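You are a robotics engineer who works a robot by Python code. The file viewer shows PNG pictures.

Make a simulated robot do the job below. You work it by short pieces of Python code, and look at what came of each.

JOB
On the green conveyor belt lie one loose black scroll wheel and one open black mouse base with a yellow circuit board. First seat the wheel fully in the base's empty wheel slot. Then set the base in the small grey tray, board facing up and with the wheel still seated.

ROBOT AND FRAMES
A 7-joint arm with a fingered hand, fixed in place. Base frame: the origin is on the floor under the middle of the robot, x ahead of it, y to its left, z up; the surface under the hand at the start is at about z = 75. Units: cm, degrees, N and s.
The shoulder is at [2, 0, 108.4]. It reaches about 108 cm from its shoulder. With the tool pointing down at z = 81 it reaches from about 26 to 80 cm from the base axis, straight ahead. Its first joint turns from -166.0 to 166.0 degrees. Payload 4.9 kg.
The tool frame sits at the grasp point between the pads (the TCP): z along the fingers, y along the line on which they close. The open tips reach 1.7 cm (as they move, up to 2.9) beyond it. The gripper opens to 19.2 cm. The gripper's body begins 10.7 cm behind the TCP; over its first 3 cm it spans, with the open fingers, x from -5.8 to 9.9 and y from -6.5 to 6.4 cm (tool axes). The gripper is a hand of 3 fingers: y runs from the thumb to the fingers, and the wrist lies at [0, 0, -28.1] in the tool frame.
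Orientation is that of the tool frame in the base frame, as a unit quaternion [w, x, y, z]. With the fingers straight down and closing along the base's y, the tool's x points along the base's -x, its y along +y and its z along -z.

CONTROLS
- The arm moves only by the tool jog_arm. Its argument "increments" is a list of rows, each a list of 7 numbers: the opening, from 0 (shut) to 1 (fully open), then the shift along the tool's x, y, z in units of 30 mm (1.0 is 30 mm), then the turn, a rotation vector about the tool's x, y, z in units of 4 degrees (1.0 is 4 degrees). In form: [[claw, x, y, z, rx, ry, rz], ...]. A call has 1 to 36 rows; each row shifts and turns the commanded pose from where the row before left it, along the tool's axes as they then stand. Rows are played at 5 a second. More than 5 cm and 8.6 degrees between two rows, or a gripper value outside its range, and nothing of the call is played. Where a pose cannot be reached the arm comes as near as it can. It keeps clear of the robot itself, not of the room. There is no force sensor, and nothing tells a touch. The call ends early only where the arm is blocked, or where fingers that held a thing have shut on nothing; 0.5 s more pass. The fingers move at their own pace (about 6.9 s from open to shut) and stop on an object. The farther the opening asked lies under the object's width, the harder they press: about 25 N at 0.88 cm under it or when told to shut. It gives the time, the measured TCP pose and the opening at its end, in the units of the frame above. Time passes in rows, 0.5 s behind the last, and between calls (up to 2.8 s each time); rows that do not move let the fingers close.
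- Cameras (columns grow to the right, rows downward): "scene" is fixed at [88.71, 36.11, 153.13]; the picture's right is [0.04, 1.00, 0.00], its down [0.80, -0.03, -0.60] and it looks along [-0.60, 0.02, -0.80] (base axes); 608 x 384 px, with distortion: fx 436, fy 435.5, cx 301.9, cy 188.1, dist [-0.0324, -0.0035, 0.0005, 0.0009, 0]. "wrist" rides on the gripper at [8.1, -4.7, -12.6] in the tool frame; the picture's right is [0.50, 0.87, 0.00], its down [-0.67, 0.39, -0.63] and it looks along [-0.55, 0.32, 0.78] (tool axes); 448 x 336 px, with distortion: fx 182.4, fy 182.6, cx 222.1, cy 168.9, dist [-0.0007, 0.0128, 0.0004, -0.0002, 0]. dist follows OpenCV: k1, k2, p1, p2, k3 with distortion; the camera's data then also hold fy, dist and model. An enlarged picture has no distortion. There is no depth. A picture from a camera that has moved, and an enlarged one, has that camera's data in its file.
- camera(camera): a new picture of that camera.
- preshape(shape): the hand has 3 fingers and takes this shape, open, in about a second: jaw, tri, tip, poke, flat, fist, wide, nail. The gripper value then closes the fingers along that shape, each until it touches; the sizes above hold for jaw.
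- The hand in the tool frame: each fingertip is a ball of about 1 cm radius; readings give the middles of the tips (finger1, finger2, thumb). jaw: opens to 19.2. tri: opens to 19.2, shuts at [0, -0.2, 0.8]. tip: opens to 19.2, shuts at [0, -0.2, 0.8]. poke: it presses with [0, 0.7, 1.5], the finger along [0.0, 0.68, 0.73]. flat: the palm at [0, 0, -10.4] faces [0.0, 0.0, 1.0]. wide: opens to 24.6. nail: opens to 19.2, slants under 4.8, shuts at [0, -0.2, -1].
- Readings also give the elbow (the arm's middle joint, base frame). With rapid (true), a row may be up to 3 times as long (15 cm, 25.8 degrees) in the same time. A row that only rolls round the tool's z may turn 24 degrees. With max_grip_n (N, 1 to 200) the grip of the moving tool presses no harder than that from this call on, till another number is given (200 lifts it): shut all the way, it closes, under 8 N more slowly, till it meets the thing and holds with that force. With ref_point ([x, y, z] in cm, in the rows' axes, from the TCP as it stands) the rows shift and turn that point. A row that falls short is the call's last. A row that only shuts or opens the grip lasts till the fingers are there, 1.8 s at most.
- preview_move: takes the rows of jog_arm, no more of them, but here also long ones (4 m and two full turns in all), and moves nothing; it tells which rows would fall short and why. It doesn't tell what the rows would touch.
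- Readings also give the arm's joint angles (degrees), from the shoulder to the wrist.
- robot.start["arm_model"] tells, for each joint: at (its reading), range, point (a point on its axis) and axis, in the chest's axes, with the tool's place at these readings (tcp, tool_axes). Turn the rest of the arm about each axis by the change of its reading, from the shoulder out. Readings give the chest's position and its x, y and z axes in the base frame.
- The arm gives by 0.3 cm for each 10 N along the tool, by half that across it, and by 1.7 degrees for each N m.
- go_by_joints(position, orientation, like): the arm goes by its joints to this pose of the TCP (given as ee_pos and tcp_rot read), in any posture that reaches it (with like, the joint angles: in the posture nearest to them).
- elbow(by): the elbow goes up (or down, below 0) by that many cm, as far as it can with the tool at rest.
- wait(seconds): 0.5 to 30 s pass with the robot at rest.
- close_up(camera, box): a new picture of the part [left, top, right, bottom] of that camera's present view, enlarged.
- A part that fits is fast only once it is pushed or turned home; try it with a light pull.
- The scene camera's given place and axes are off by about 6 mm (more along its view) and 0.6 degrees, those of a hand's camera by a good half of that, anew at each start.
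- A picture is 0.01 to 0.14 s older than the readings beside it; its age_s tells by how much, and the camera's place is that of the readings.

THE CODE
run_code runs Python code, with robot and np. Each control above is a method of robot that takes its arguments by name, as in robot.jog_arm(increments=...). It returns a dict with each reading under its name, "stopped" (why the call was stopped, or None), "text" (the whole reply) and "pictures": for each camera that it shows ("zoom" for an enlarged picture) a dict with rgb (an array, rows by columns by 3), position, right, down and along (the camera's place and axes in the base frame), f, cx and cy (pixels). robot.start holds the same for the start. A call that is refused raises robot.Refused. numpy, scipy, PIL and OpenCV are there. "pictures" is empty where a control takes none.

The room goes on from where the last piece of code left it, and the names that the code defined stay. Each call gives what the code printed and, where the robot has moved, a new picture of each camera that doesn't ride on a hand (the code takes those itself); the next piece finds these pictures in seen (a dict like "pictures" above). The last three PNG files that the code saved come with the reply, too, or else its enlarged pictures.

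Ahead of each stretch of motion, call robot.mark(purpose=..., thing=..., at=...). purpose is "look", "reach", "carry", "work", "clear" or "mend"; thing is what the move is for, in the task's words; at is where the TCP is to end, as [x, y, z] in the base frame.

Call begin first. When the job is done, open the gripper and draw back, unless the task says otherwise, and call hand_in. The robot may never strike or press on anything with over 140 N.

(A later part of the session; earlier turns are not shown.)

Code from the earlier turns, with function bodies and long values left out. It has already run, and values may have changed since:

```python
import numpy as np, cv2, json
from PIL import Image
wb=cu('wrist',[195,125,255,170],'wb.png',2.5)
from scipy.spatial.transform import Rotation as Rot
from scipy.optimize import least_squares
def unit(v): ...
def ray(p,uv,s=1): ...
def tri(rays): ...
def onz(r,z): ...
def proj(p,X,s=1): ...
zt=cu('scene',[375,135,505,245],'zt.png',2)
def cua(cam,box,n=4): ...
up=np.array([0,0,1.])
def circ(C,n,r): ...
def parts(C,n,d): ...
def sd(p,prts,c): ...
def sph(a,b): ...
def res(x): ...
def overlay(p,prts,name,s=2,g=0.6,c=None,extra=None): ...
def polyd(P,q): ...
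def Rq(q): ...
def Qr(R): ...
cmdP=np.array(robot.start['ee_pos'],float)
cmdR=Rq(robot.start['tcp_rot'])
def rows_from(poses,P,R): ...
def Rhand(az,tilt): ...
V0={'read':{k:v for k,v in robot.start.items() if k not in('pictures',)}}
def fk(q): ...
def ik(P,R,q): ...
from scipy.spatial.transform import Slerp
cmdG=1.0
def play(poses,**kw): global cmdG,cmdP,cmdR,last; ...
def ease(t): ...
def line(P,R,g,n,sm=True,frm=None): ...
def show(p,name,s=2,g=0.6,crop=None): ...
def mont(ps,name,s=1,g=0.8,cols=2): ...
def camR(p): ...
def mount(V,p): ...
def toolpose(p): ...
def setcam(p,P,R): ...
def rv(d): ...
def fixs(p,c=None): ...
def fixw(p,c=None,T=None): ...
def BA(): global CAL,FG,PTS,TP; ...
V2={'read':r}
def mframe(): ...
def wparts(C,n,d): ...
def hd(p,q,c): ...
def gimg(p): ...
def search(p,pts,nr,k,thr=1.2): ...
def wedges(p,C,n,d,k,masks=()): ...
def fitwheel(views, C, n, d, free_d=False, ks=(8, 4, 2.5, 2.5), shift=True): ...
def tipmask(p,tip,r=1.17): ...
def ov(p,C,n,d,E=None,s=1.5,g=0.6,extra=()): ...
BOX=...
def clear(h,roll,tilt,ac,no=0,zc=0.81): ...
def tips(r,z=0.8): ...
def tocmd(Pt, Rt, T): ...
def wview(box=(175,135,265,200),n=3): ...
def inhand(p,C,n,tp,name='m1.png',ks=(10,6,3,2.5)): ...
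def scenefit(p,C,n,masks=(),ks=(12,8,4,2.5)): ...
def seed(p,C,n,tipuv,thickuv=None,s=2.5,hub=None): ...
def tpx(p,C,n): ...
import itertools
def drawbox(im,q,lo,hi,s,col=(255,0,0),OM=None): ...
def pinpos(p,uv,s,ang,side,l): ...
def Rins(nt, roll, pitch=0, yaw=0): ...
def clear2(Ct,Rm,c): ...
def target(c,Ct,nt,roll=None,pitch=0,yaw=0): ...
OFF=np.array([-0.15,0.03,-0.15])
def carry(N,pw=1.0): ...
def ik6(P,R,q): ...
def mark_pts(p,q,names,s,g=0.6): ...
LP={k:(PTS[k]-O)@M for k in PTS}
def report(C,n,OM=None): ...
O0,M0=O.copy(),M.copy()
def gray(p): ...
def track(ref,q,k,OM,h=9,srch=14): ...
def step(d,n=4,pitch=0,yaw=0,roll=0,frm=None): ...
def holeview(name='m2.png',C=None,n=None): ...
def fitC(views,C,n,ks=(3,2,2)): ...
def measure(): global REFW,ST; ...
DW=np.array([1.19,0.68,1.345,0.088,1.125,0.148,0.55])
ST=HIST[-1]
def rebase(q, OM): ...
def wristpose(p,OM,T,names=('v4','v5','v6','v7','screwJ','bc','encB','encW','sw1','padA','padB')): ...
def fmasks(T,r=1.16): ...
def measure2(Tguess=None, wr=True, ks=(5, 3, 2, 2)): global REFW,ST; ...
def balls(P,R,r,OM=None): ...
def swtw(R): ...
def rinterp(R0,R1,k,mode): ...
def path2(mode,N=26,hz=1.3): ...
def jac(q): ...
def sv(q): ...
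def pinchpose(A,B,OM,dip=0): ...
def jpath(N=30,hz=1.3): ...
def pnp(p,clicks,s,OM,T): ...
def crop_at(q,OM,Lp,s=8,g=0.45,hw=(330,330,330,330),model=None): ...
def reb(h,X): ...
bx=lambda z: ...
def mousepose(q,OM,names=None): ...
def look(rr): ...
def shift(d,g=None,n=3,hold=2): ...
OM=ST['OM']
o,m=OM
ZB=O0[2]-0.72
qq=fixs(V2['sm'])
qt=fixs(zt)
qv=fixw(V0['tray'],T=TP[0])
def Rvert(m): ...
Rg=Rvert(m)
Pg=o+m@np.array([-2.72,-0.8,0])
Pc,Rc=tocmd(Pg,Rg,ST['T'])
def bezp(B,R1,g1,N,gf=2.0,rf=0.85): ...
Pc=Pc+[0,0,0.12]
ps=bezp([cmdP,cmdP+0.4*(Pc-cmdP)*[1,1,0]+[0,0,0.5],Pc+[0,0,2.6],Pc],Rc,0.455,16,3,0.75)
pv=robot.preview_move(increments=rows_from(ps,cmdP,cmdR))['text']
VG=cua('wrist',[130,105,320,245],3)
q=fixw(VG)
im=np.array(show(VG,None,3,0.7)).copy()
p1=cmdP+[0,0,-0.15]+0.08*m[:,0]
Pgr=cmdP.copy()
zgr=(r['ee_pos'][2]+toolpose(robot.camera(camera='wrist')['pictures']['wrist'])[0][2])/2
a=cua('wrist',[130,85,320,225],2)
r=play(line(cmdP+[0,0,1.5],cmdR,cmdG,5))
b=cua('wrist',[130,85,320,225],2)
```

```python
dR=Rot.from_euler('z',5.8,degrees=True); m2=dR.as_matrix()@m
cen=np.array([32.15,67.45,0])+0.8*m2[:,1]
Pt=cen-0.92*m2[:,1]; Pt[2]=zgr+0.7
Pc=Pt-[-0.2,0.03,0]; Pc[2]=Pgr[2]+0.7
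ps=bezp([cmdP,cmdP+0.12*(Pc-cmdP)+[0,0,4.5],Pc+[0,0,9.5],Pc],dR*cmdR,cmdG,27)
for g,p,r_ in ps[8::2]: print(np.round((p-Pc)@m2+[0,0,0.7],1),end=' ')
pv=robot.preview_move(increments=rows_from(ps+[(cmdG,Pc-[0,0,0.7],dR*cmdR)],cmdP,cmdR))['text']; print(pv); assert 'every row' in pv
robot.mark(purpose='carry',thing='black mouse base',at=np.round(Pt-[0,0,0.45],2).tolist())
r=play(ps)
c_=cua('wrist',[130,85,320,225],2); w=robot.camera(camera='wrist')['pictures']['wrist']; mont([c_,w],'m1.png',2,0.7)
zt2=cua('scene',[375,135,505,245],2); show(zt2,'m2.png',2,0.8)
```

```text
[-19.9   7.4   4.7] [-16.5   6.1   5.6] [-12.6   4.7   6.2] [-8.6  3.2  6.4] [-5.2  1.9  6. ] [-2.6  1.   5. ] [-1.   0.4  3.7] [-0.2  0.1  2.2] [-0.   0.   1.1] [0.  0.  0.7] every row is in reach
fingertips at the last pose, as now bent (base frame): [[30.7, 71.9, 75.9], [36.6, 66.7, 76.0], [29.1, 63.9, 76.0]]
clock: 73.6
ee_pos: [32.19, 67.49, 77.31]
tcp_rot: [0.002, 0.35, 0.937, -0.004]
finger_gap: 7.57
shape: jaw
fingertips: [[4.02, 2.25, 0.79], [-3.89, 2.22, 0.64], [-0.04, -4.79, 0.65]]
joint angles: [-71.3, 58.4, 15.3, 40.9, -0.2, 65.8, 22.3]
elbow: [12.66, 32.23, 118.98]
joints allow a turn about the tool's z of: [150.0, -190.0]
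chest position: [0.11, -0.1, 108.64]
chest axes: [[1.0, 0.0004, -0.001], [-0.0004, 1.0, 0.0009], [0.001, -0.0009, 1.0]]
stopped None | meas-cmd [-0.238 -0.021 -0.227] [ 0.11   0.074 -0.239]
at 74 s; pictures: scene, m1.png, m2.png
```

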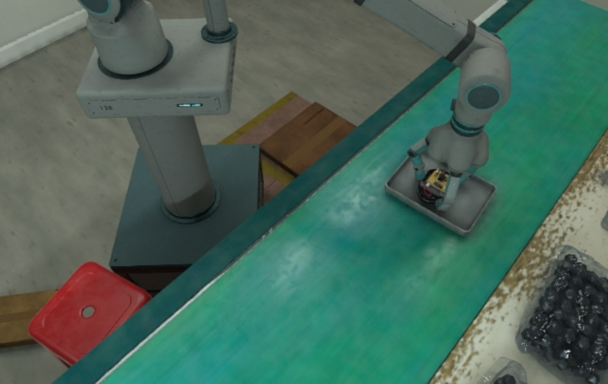

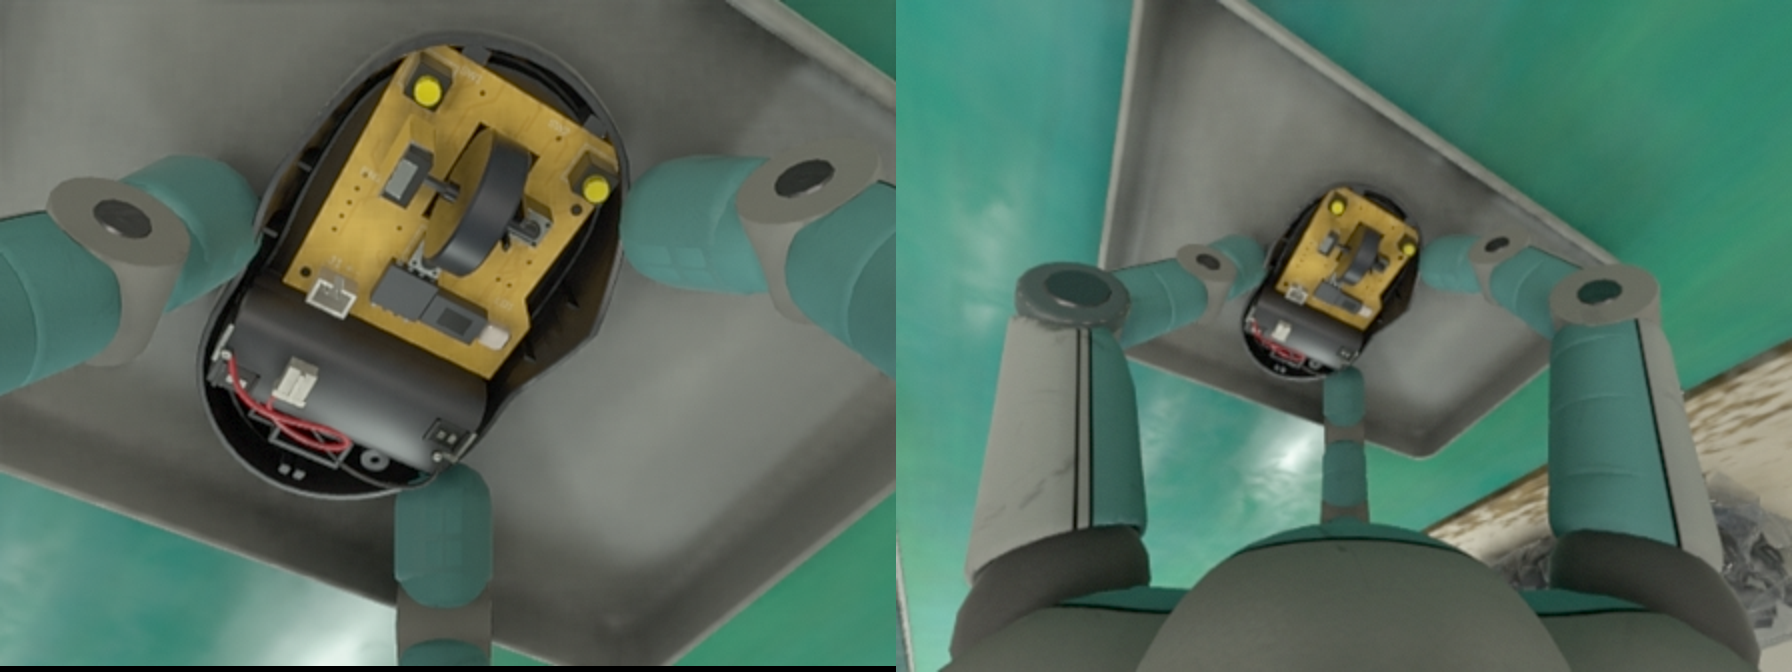

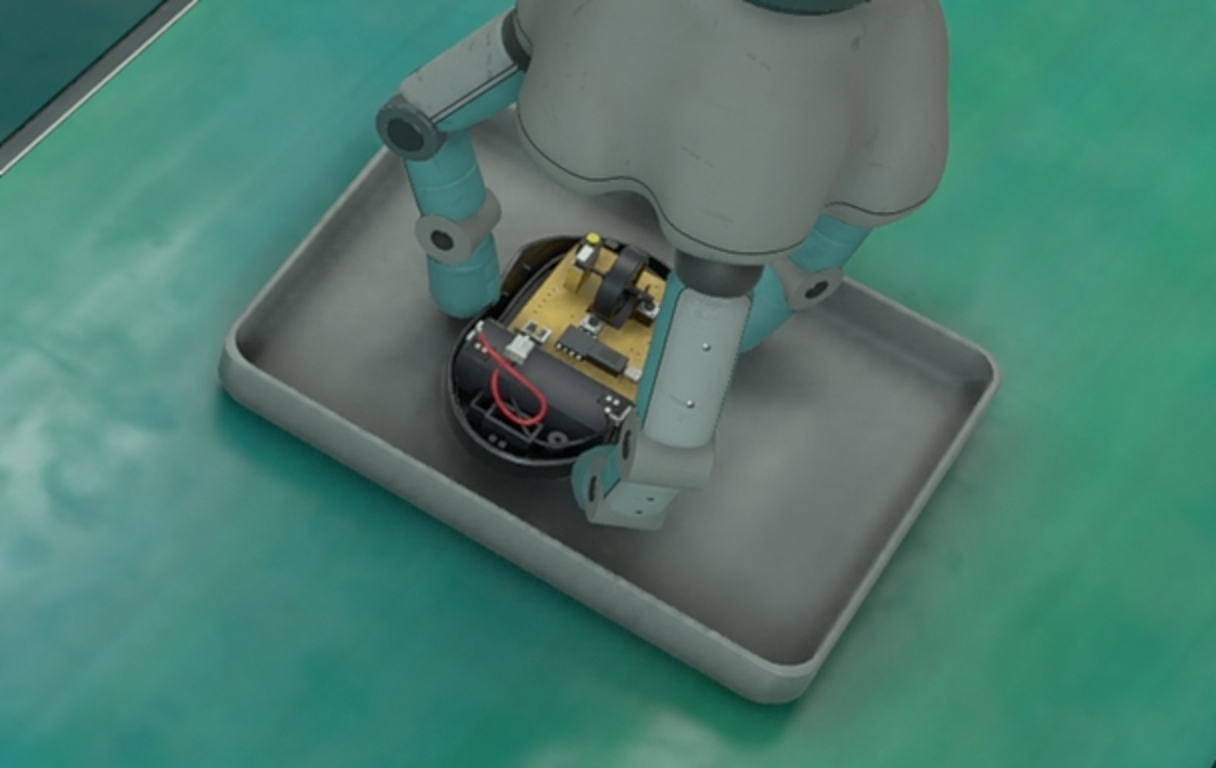

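```python
s0=cua('scene',[415,165,455,205],4)
robot.mark(purpose='carry',thing='black mouse base',at=np.round(Pt-[0,0,0.5],2).tolist())
ps=line(cmdP+[0,0,-0.48],cmdR,cmdG,4); r=play(ps+[ps[-1]])
s1=cua('scene',[415,165,455,205],4); d_=cua('wrist',[130,85,320,225],2); mont([c_,d_],'m1.png',2,0.7); mont([s0,s1],'m2.png',1.3,0.7)
def sh2(a,b,u,h=22,sr=25):
    u=np.round(u).astype(int); t=gray(a)[u[1]-h:u[1]+h+1,u[0]-h:u[0]+h+1]; c=cv2.matchTemplate(gray(b)[u[1]-h-sr:u[1]+h+sr+1,u[0]-h-sr:u[0]+h+sr+1],t,cv2.TM_CCOEFF_NORMED); j,i=np.unravel_index(np.argmax(c),c.shape); sp=lambda a,b,c:0.5*(a-c)/(a-2*b+c)
    return np.array([i-sr+sp(*c[j,i-1:i+2]),j-sr+sp(*c[j-1:j+2,i])]),c.max()
for L in ([-1.8,1.2,0],[2.7,1.4,0]):
    X=cen+m2@np.array(L)+[0,0,77.4]; u=proj(fixs(s0),X)[0]; print(sh2(s0,s1,u),'per cm',proj(fixs(s0),X-up)[0]-u)
```

```text
clock: 74.7
ee_pos: [32.09, 67.81, 77.29]
tcp_rot: [0.001, 0.349, 0.937, -0.003]
finger_gap: 7.58
shape: jaw
fingertips: [[4.05, 2.18, 0.66], [-3.89, 2.22, 0.64], [0.02, -4.93, 0.68]]
joint angles: [-71.3, 59.1, 14.9, 40.3, -0.1, 66.0, 22.2]
elbow: [12.73, 32.46, 118.62]
joints allow a turn about the tool's z of: [150.0, -190.0]
chest position: [0.11, -0.11, 108.64]
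chest axes: [[1.0, 0.0004, -0.0009], [-0.0004, 1.0, 0.001], [0.0009, -0.001, 1.0]]
stopped None | meas-cmd [-0.338  0.299  0.233] [ 0.257  0.142 -0.132]
(array([4.198, 6.341]), np.float32(0.98216563)) per cm [-10.053  26.674]
(array([3.676, 5.032]), np.float32(0.9862467)) per cm [-10.562  27.117]
at 75 s; pictures: scene, m1.png, m2.png
```

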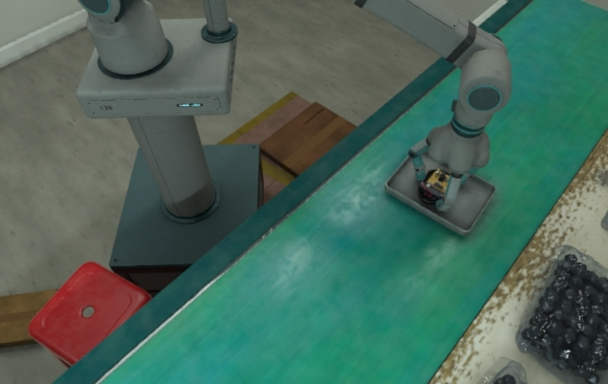

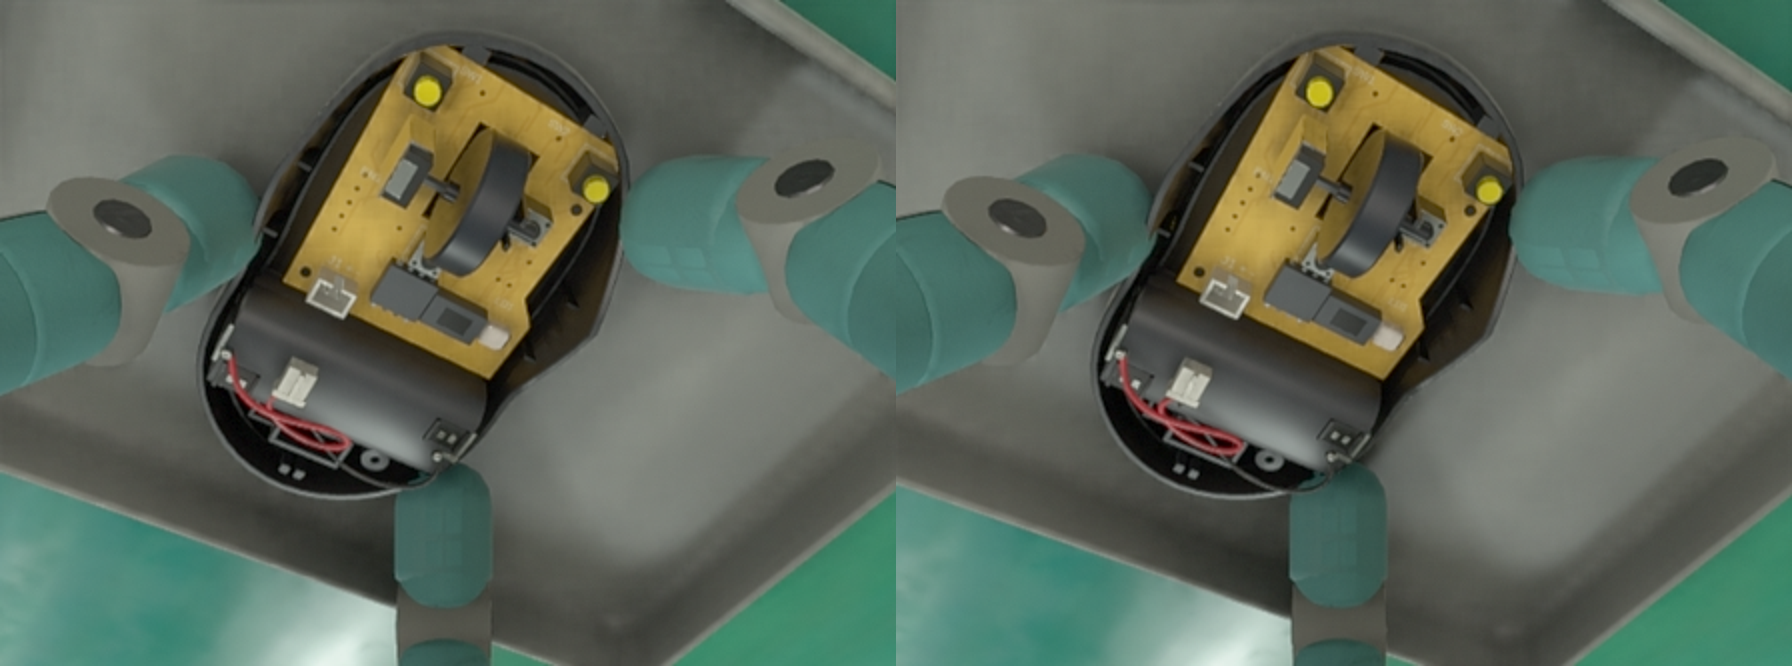

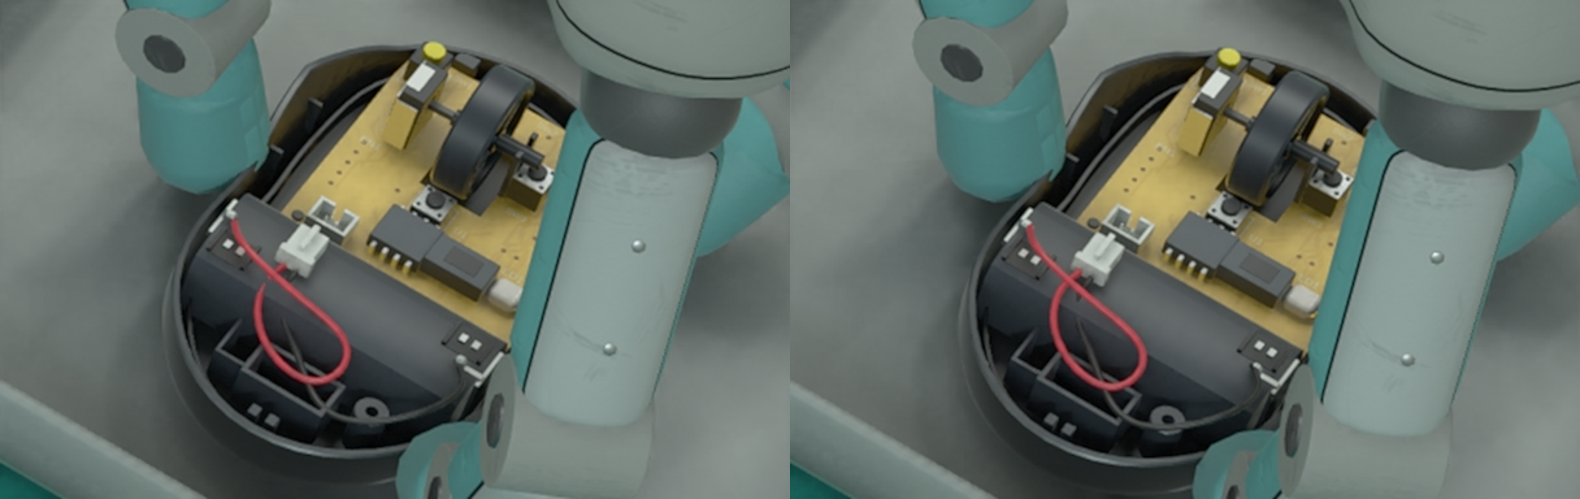

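```python
p0=cmdP.copy(); Pe=p0+np.array([-2.0,-5.0,13.0])
robot.mark(purpose='clear',thing='black mouse base',at=np.round(Pe+OFF,2).tolist())
ps=[(0.415,p0+[0,0,0.08],cmdR),(0.43,p0+[0,0,0.2],cmdR),(0.445,p0+[0,0,0.28],cmdR),(0.455,p0+[0,0,0.35],cmdR),(0.455,p0+[0,0,0.45],cmdR)]
B=[p0+[0,0,0.45],p0+[0,0,6],p0+[0,0,11],Pe]; N=14
for t in np.linspace(0,1,N+1)[1:]:
    s=ease(t); W=(1-s)**3*B[0]+3*s*(1-s)**2*B[1]+3*s*s*(1-s)*B[2]+s**3*B[3]; ps.append((0.455+0.25*max(0,(t-0.25)/0.75),W,cmdR))
r=play(ps)
sF=cua('scene',[412,165,456,208],5); show(sF,'m1.png',2,0.6)
w=robot.camera(camera='wrist')['pictures']['wrist']; u=proj(fixw(w),cen+m2@np.array([2.7,0,0])+[0,0,76.6])[0]; print(u)
wF=cua('wrist',[u[0]-20,max(0,u[1]-18),u[0]+20,u[1]+22],5); show(wF,'m2.png',3,0.6)
sF2=cua('scene',[422,165,450,188],6); show(sF2,'m3.png',2,0.55)
```

```text
clock: 79.6
ee_pos: [30.38, 62.7, 89.79]
tcp_rot: [0.002, 0.349, 0.937, -0.007]
finger_gap: 13.16
shape: jaw
fingertips: [[6.67, 3.87, 0.75], [-6.65, 3.84, 0.73], [0.0, -7.82, 0.67]]
joint angles: [-71.5, 37.5, 18.3, 56.0, -0.3, 68.9, 22.5]
elbow: [10.61, 26.89, 129.89]
joints allow a turn about the tool's z of: [150.0, -190.0]
chest position: [0.11, -0.11, 108.63]
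chest axes: [[1.0, 0.0004, -0.001], [-0.0004, 1.0, 0.0009], [0.001, -0.0009, 1.0]]
stopped None | meas-cmd [-0.048  0.189 -0.267] [-0.212  0.194 -0.133]
[268.332  91.386]
at 80 s; pictures: scene, m1.png, m2.png, m3.png
```

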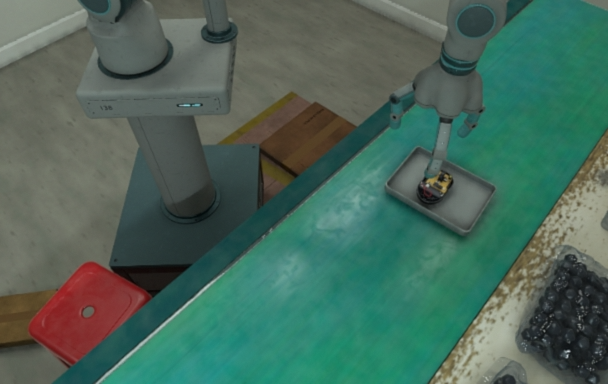

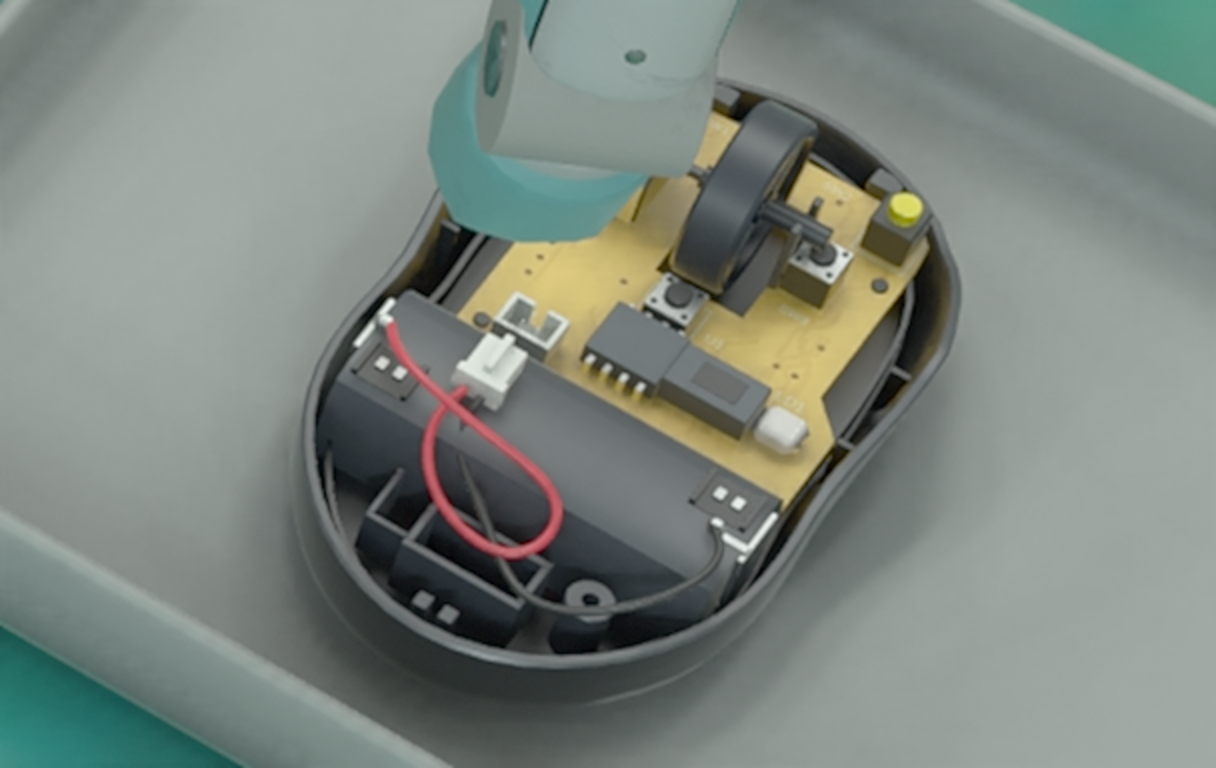

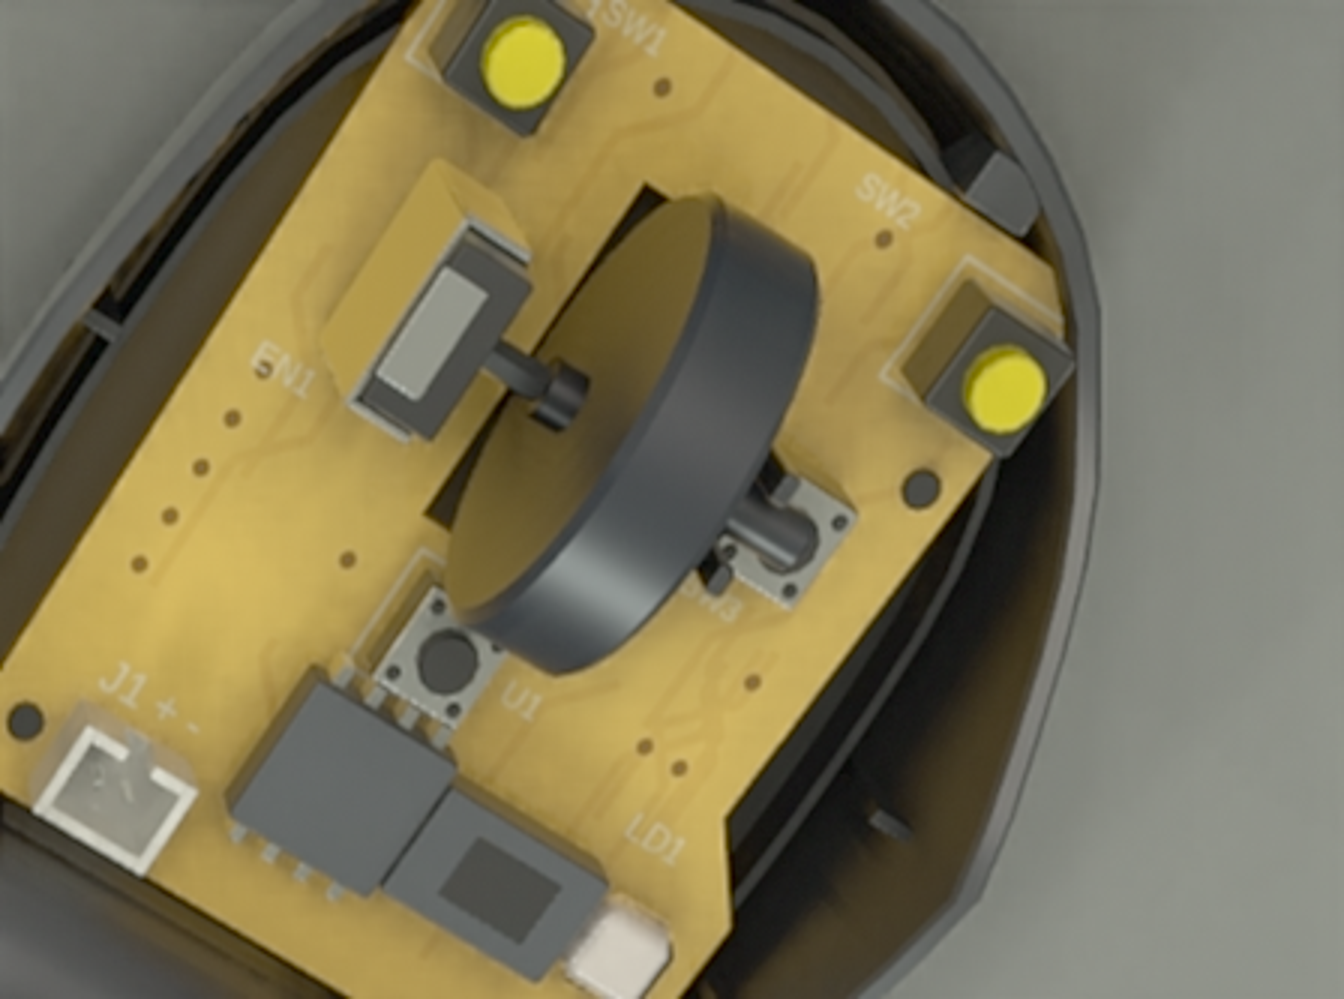

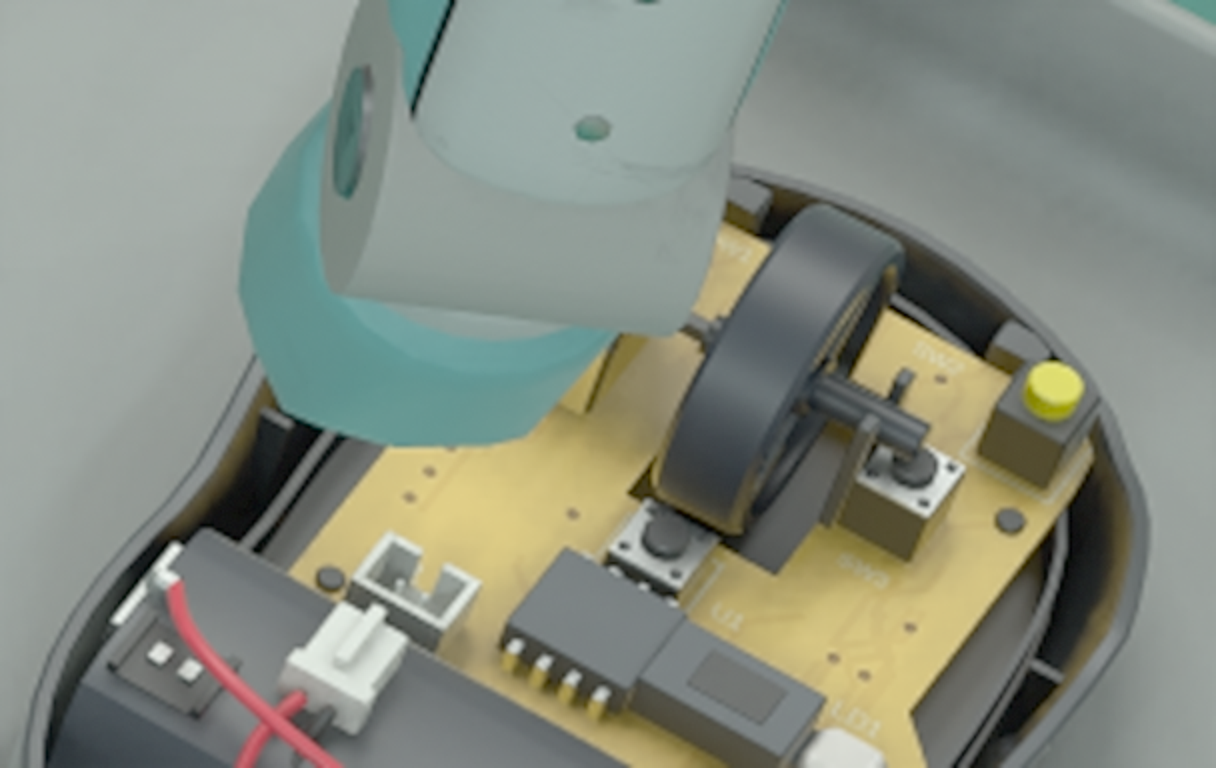

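```python
cw=dict(v1=(662,87),v2=(884,239),v3=(348,559),v4=(139,565),v7=(170,516),v6=(201,467),v5=(232,418),c1=(645,183),c4=(424,513),sw1=(526,64),sw2=(1008,391),mid=(449,663),encW=(433,333),encB=(430,441),encA=(533,283))
cs_=dict(v2=(941,378),v3=(572,514),v4=(409,497),v7=(429,471),sw2=(1055,384),mid=(667,532),c3=(778,574),c4=(626,494),padC=(159,654),chipB=(503,623),postF=(905,376),postB=(868,421))
qw=fixw(wF); qs=fixs(sF2); oF=cen+m2@np.array([2.72,-0.116,0])+[0,0,76.0]
def mk(x): return oF+x[:3],Rot.from_euler('z',x[3],degrees=True).as_matrix()@m2
def qsx(x): return setcam(qs,qs['position']+x[4]*qs['right']+x[5]*qs['down'],camR(qs))
def f(x):
    o_,m_=mk(x); return np.concatenate([(proj(qw,o_+m_@LP[k],3)[0]-u)/3 for k,u in cw.items()]+[(proj(qsx(x),o_+m_@LP[k],2)[0]-u)/2 for k,u in cs_.items()]+[x[4:]*3])
so=least_squares(f,np.zeros(6),loss='soft_l1',f_scale=0.5); OF=mk(so.x); print(so.x,OF[0],np.median(np.abs(so.fun))); q2=qsx(so.x)
enc=OF[0]+np.array(list(itertools.product([-.5,.5],[1.17,1.72],[0,1.32])))@OF[1].T; enc2=OF[0]+np.array(list(itertools.product([-.5,.5],[0.85,1.72],[0,1.32])))@OF[1].T
C,n,_,_,Es,e=fitwheel([(qw,[enc]),(q2,[enc2])],OF[0]+OF[1]@[0,0.14,0.82],OF[1][:,1],DW,ks=(5,3,2,2),shift=False); report(C,n,OF); print(e)
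mont([ov(qw,C,n,DW,None,2),ov(q2,C,n,DW,None,1.7)],'m1.png')
```

```text
[-0.112 -0.27  -0.058  0.361  0.027  0.142] [29.532 68.44  75.942] 0.34051098913244005
centre [0.012 0.148 0.836] pitch -0.54 yaw 1.09 tip [-0.014  1.493  0.824] thick [ 0.033 -0.977  0.847]
0.2601179080793372
at 80 s; pictures: none, as the robot has not moved
```

Request:
hand_in()

```text
Handed in.
```

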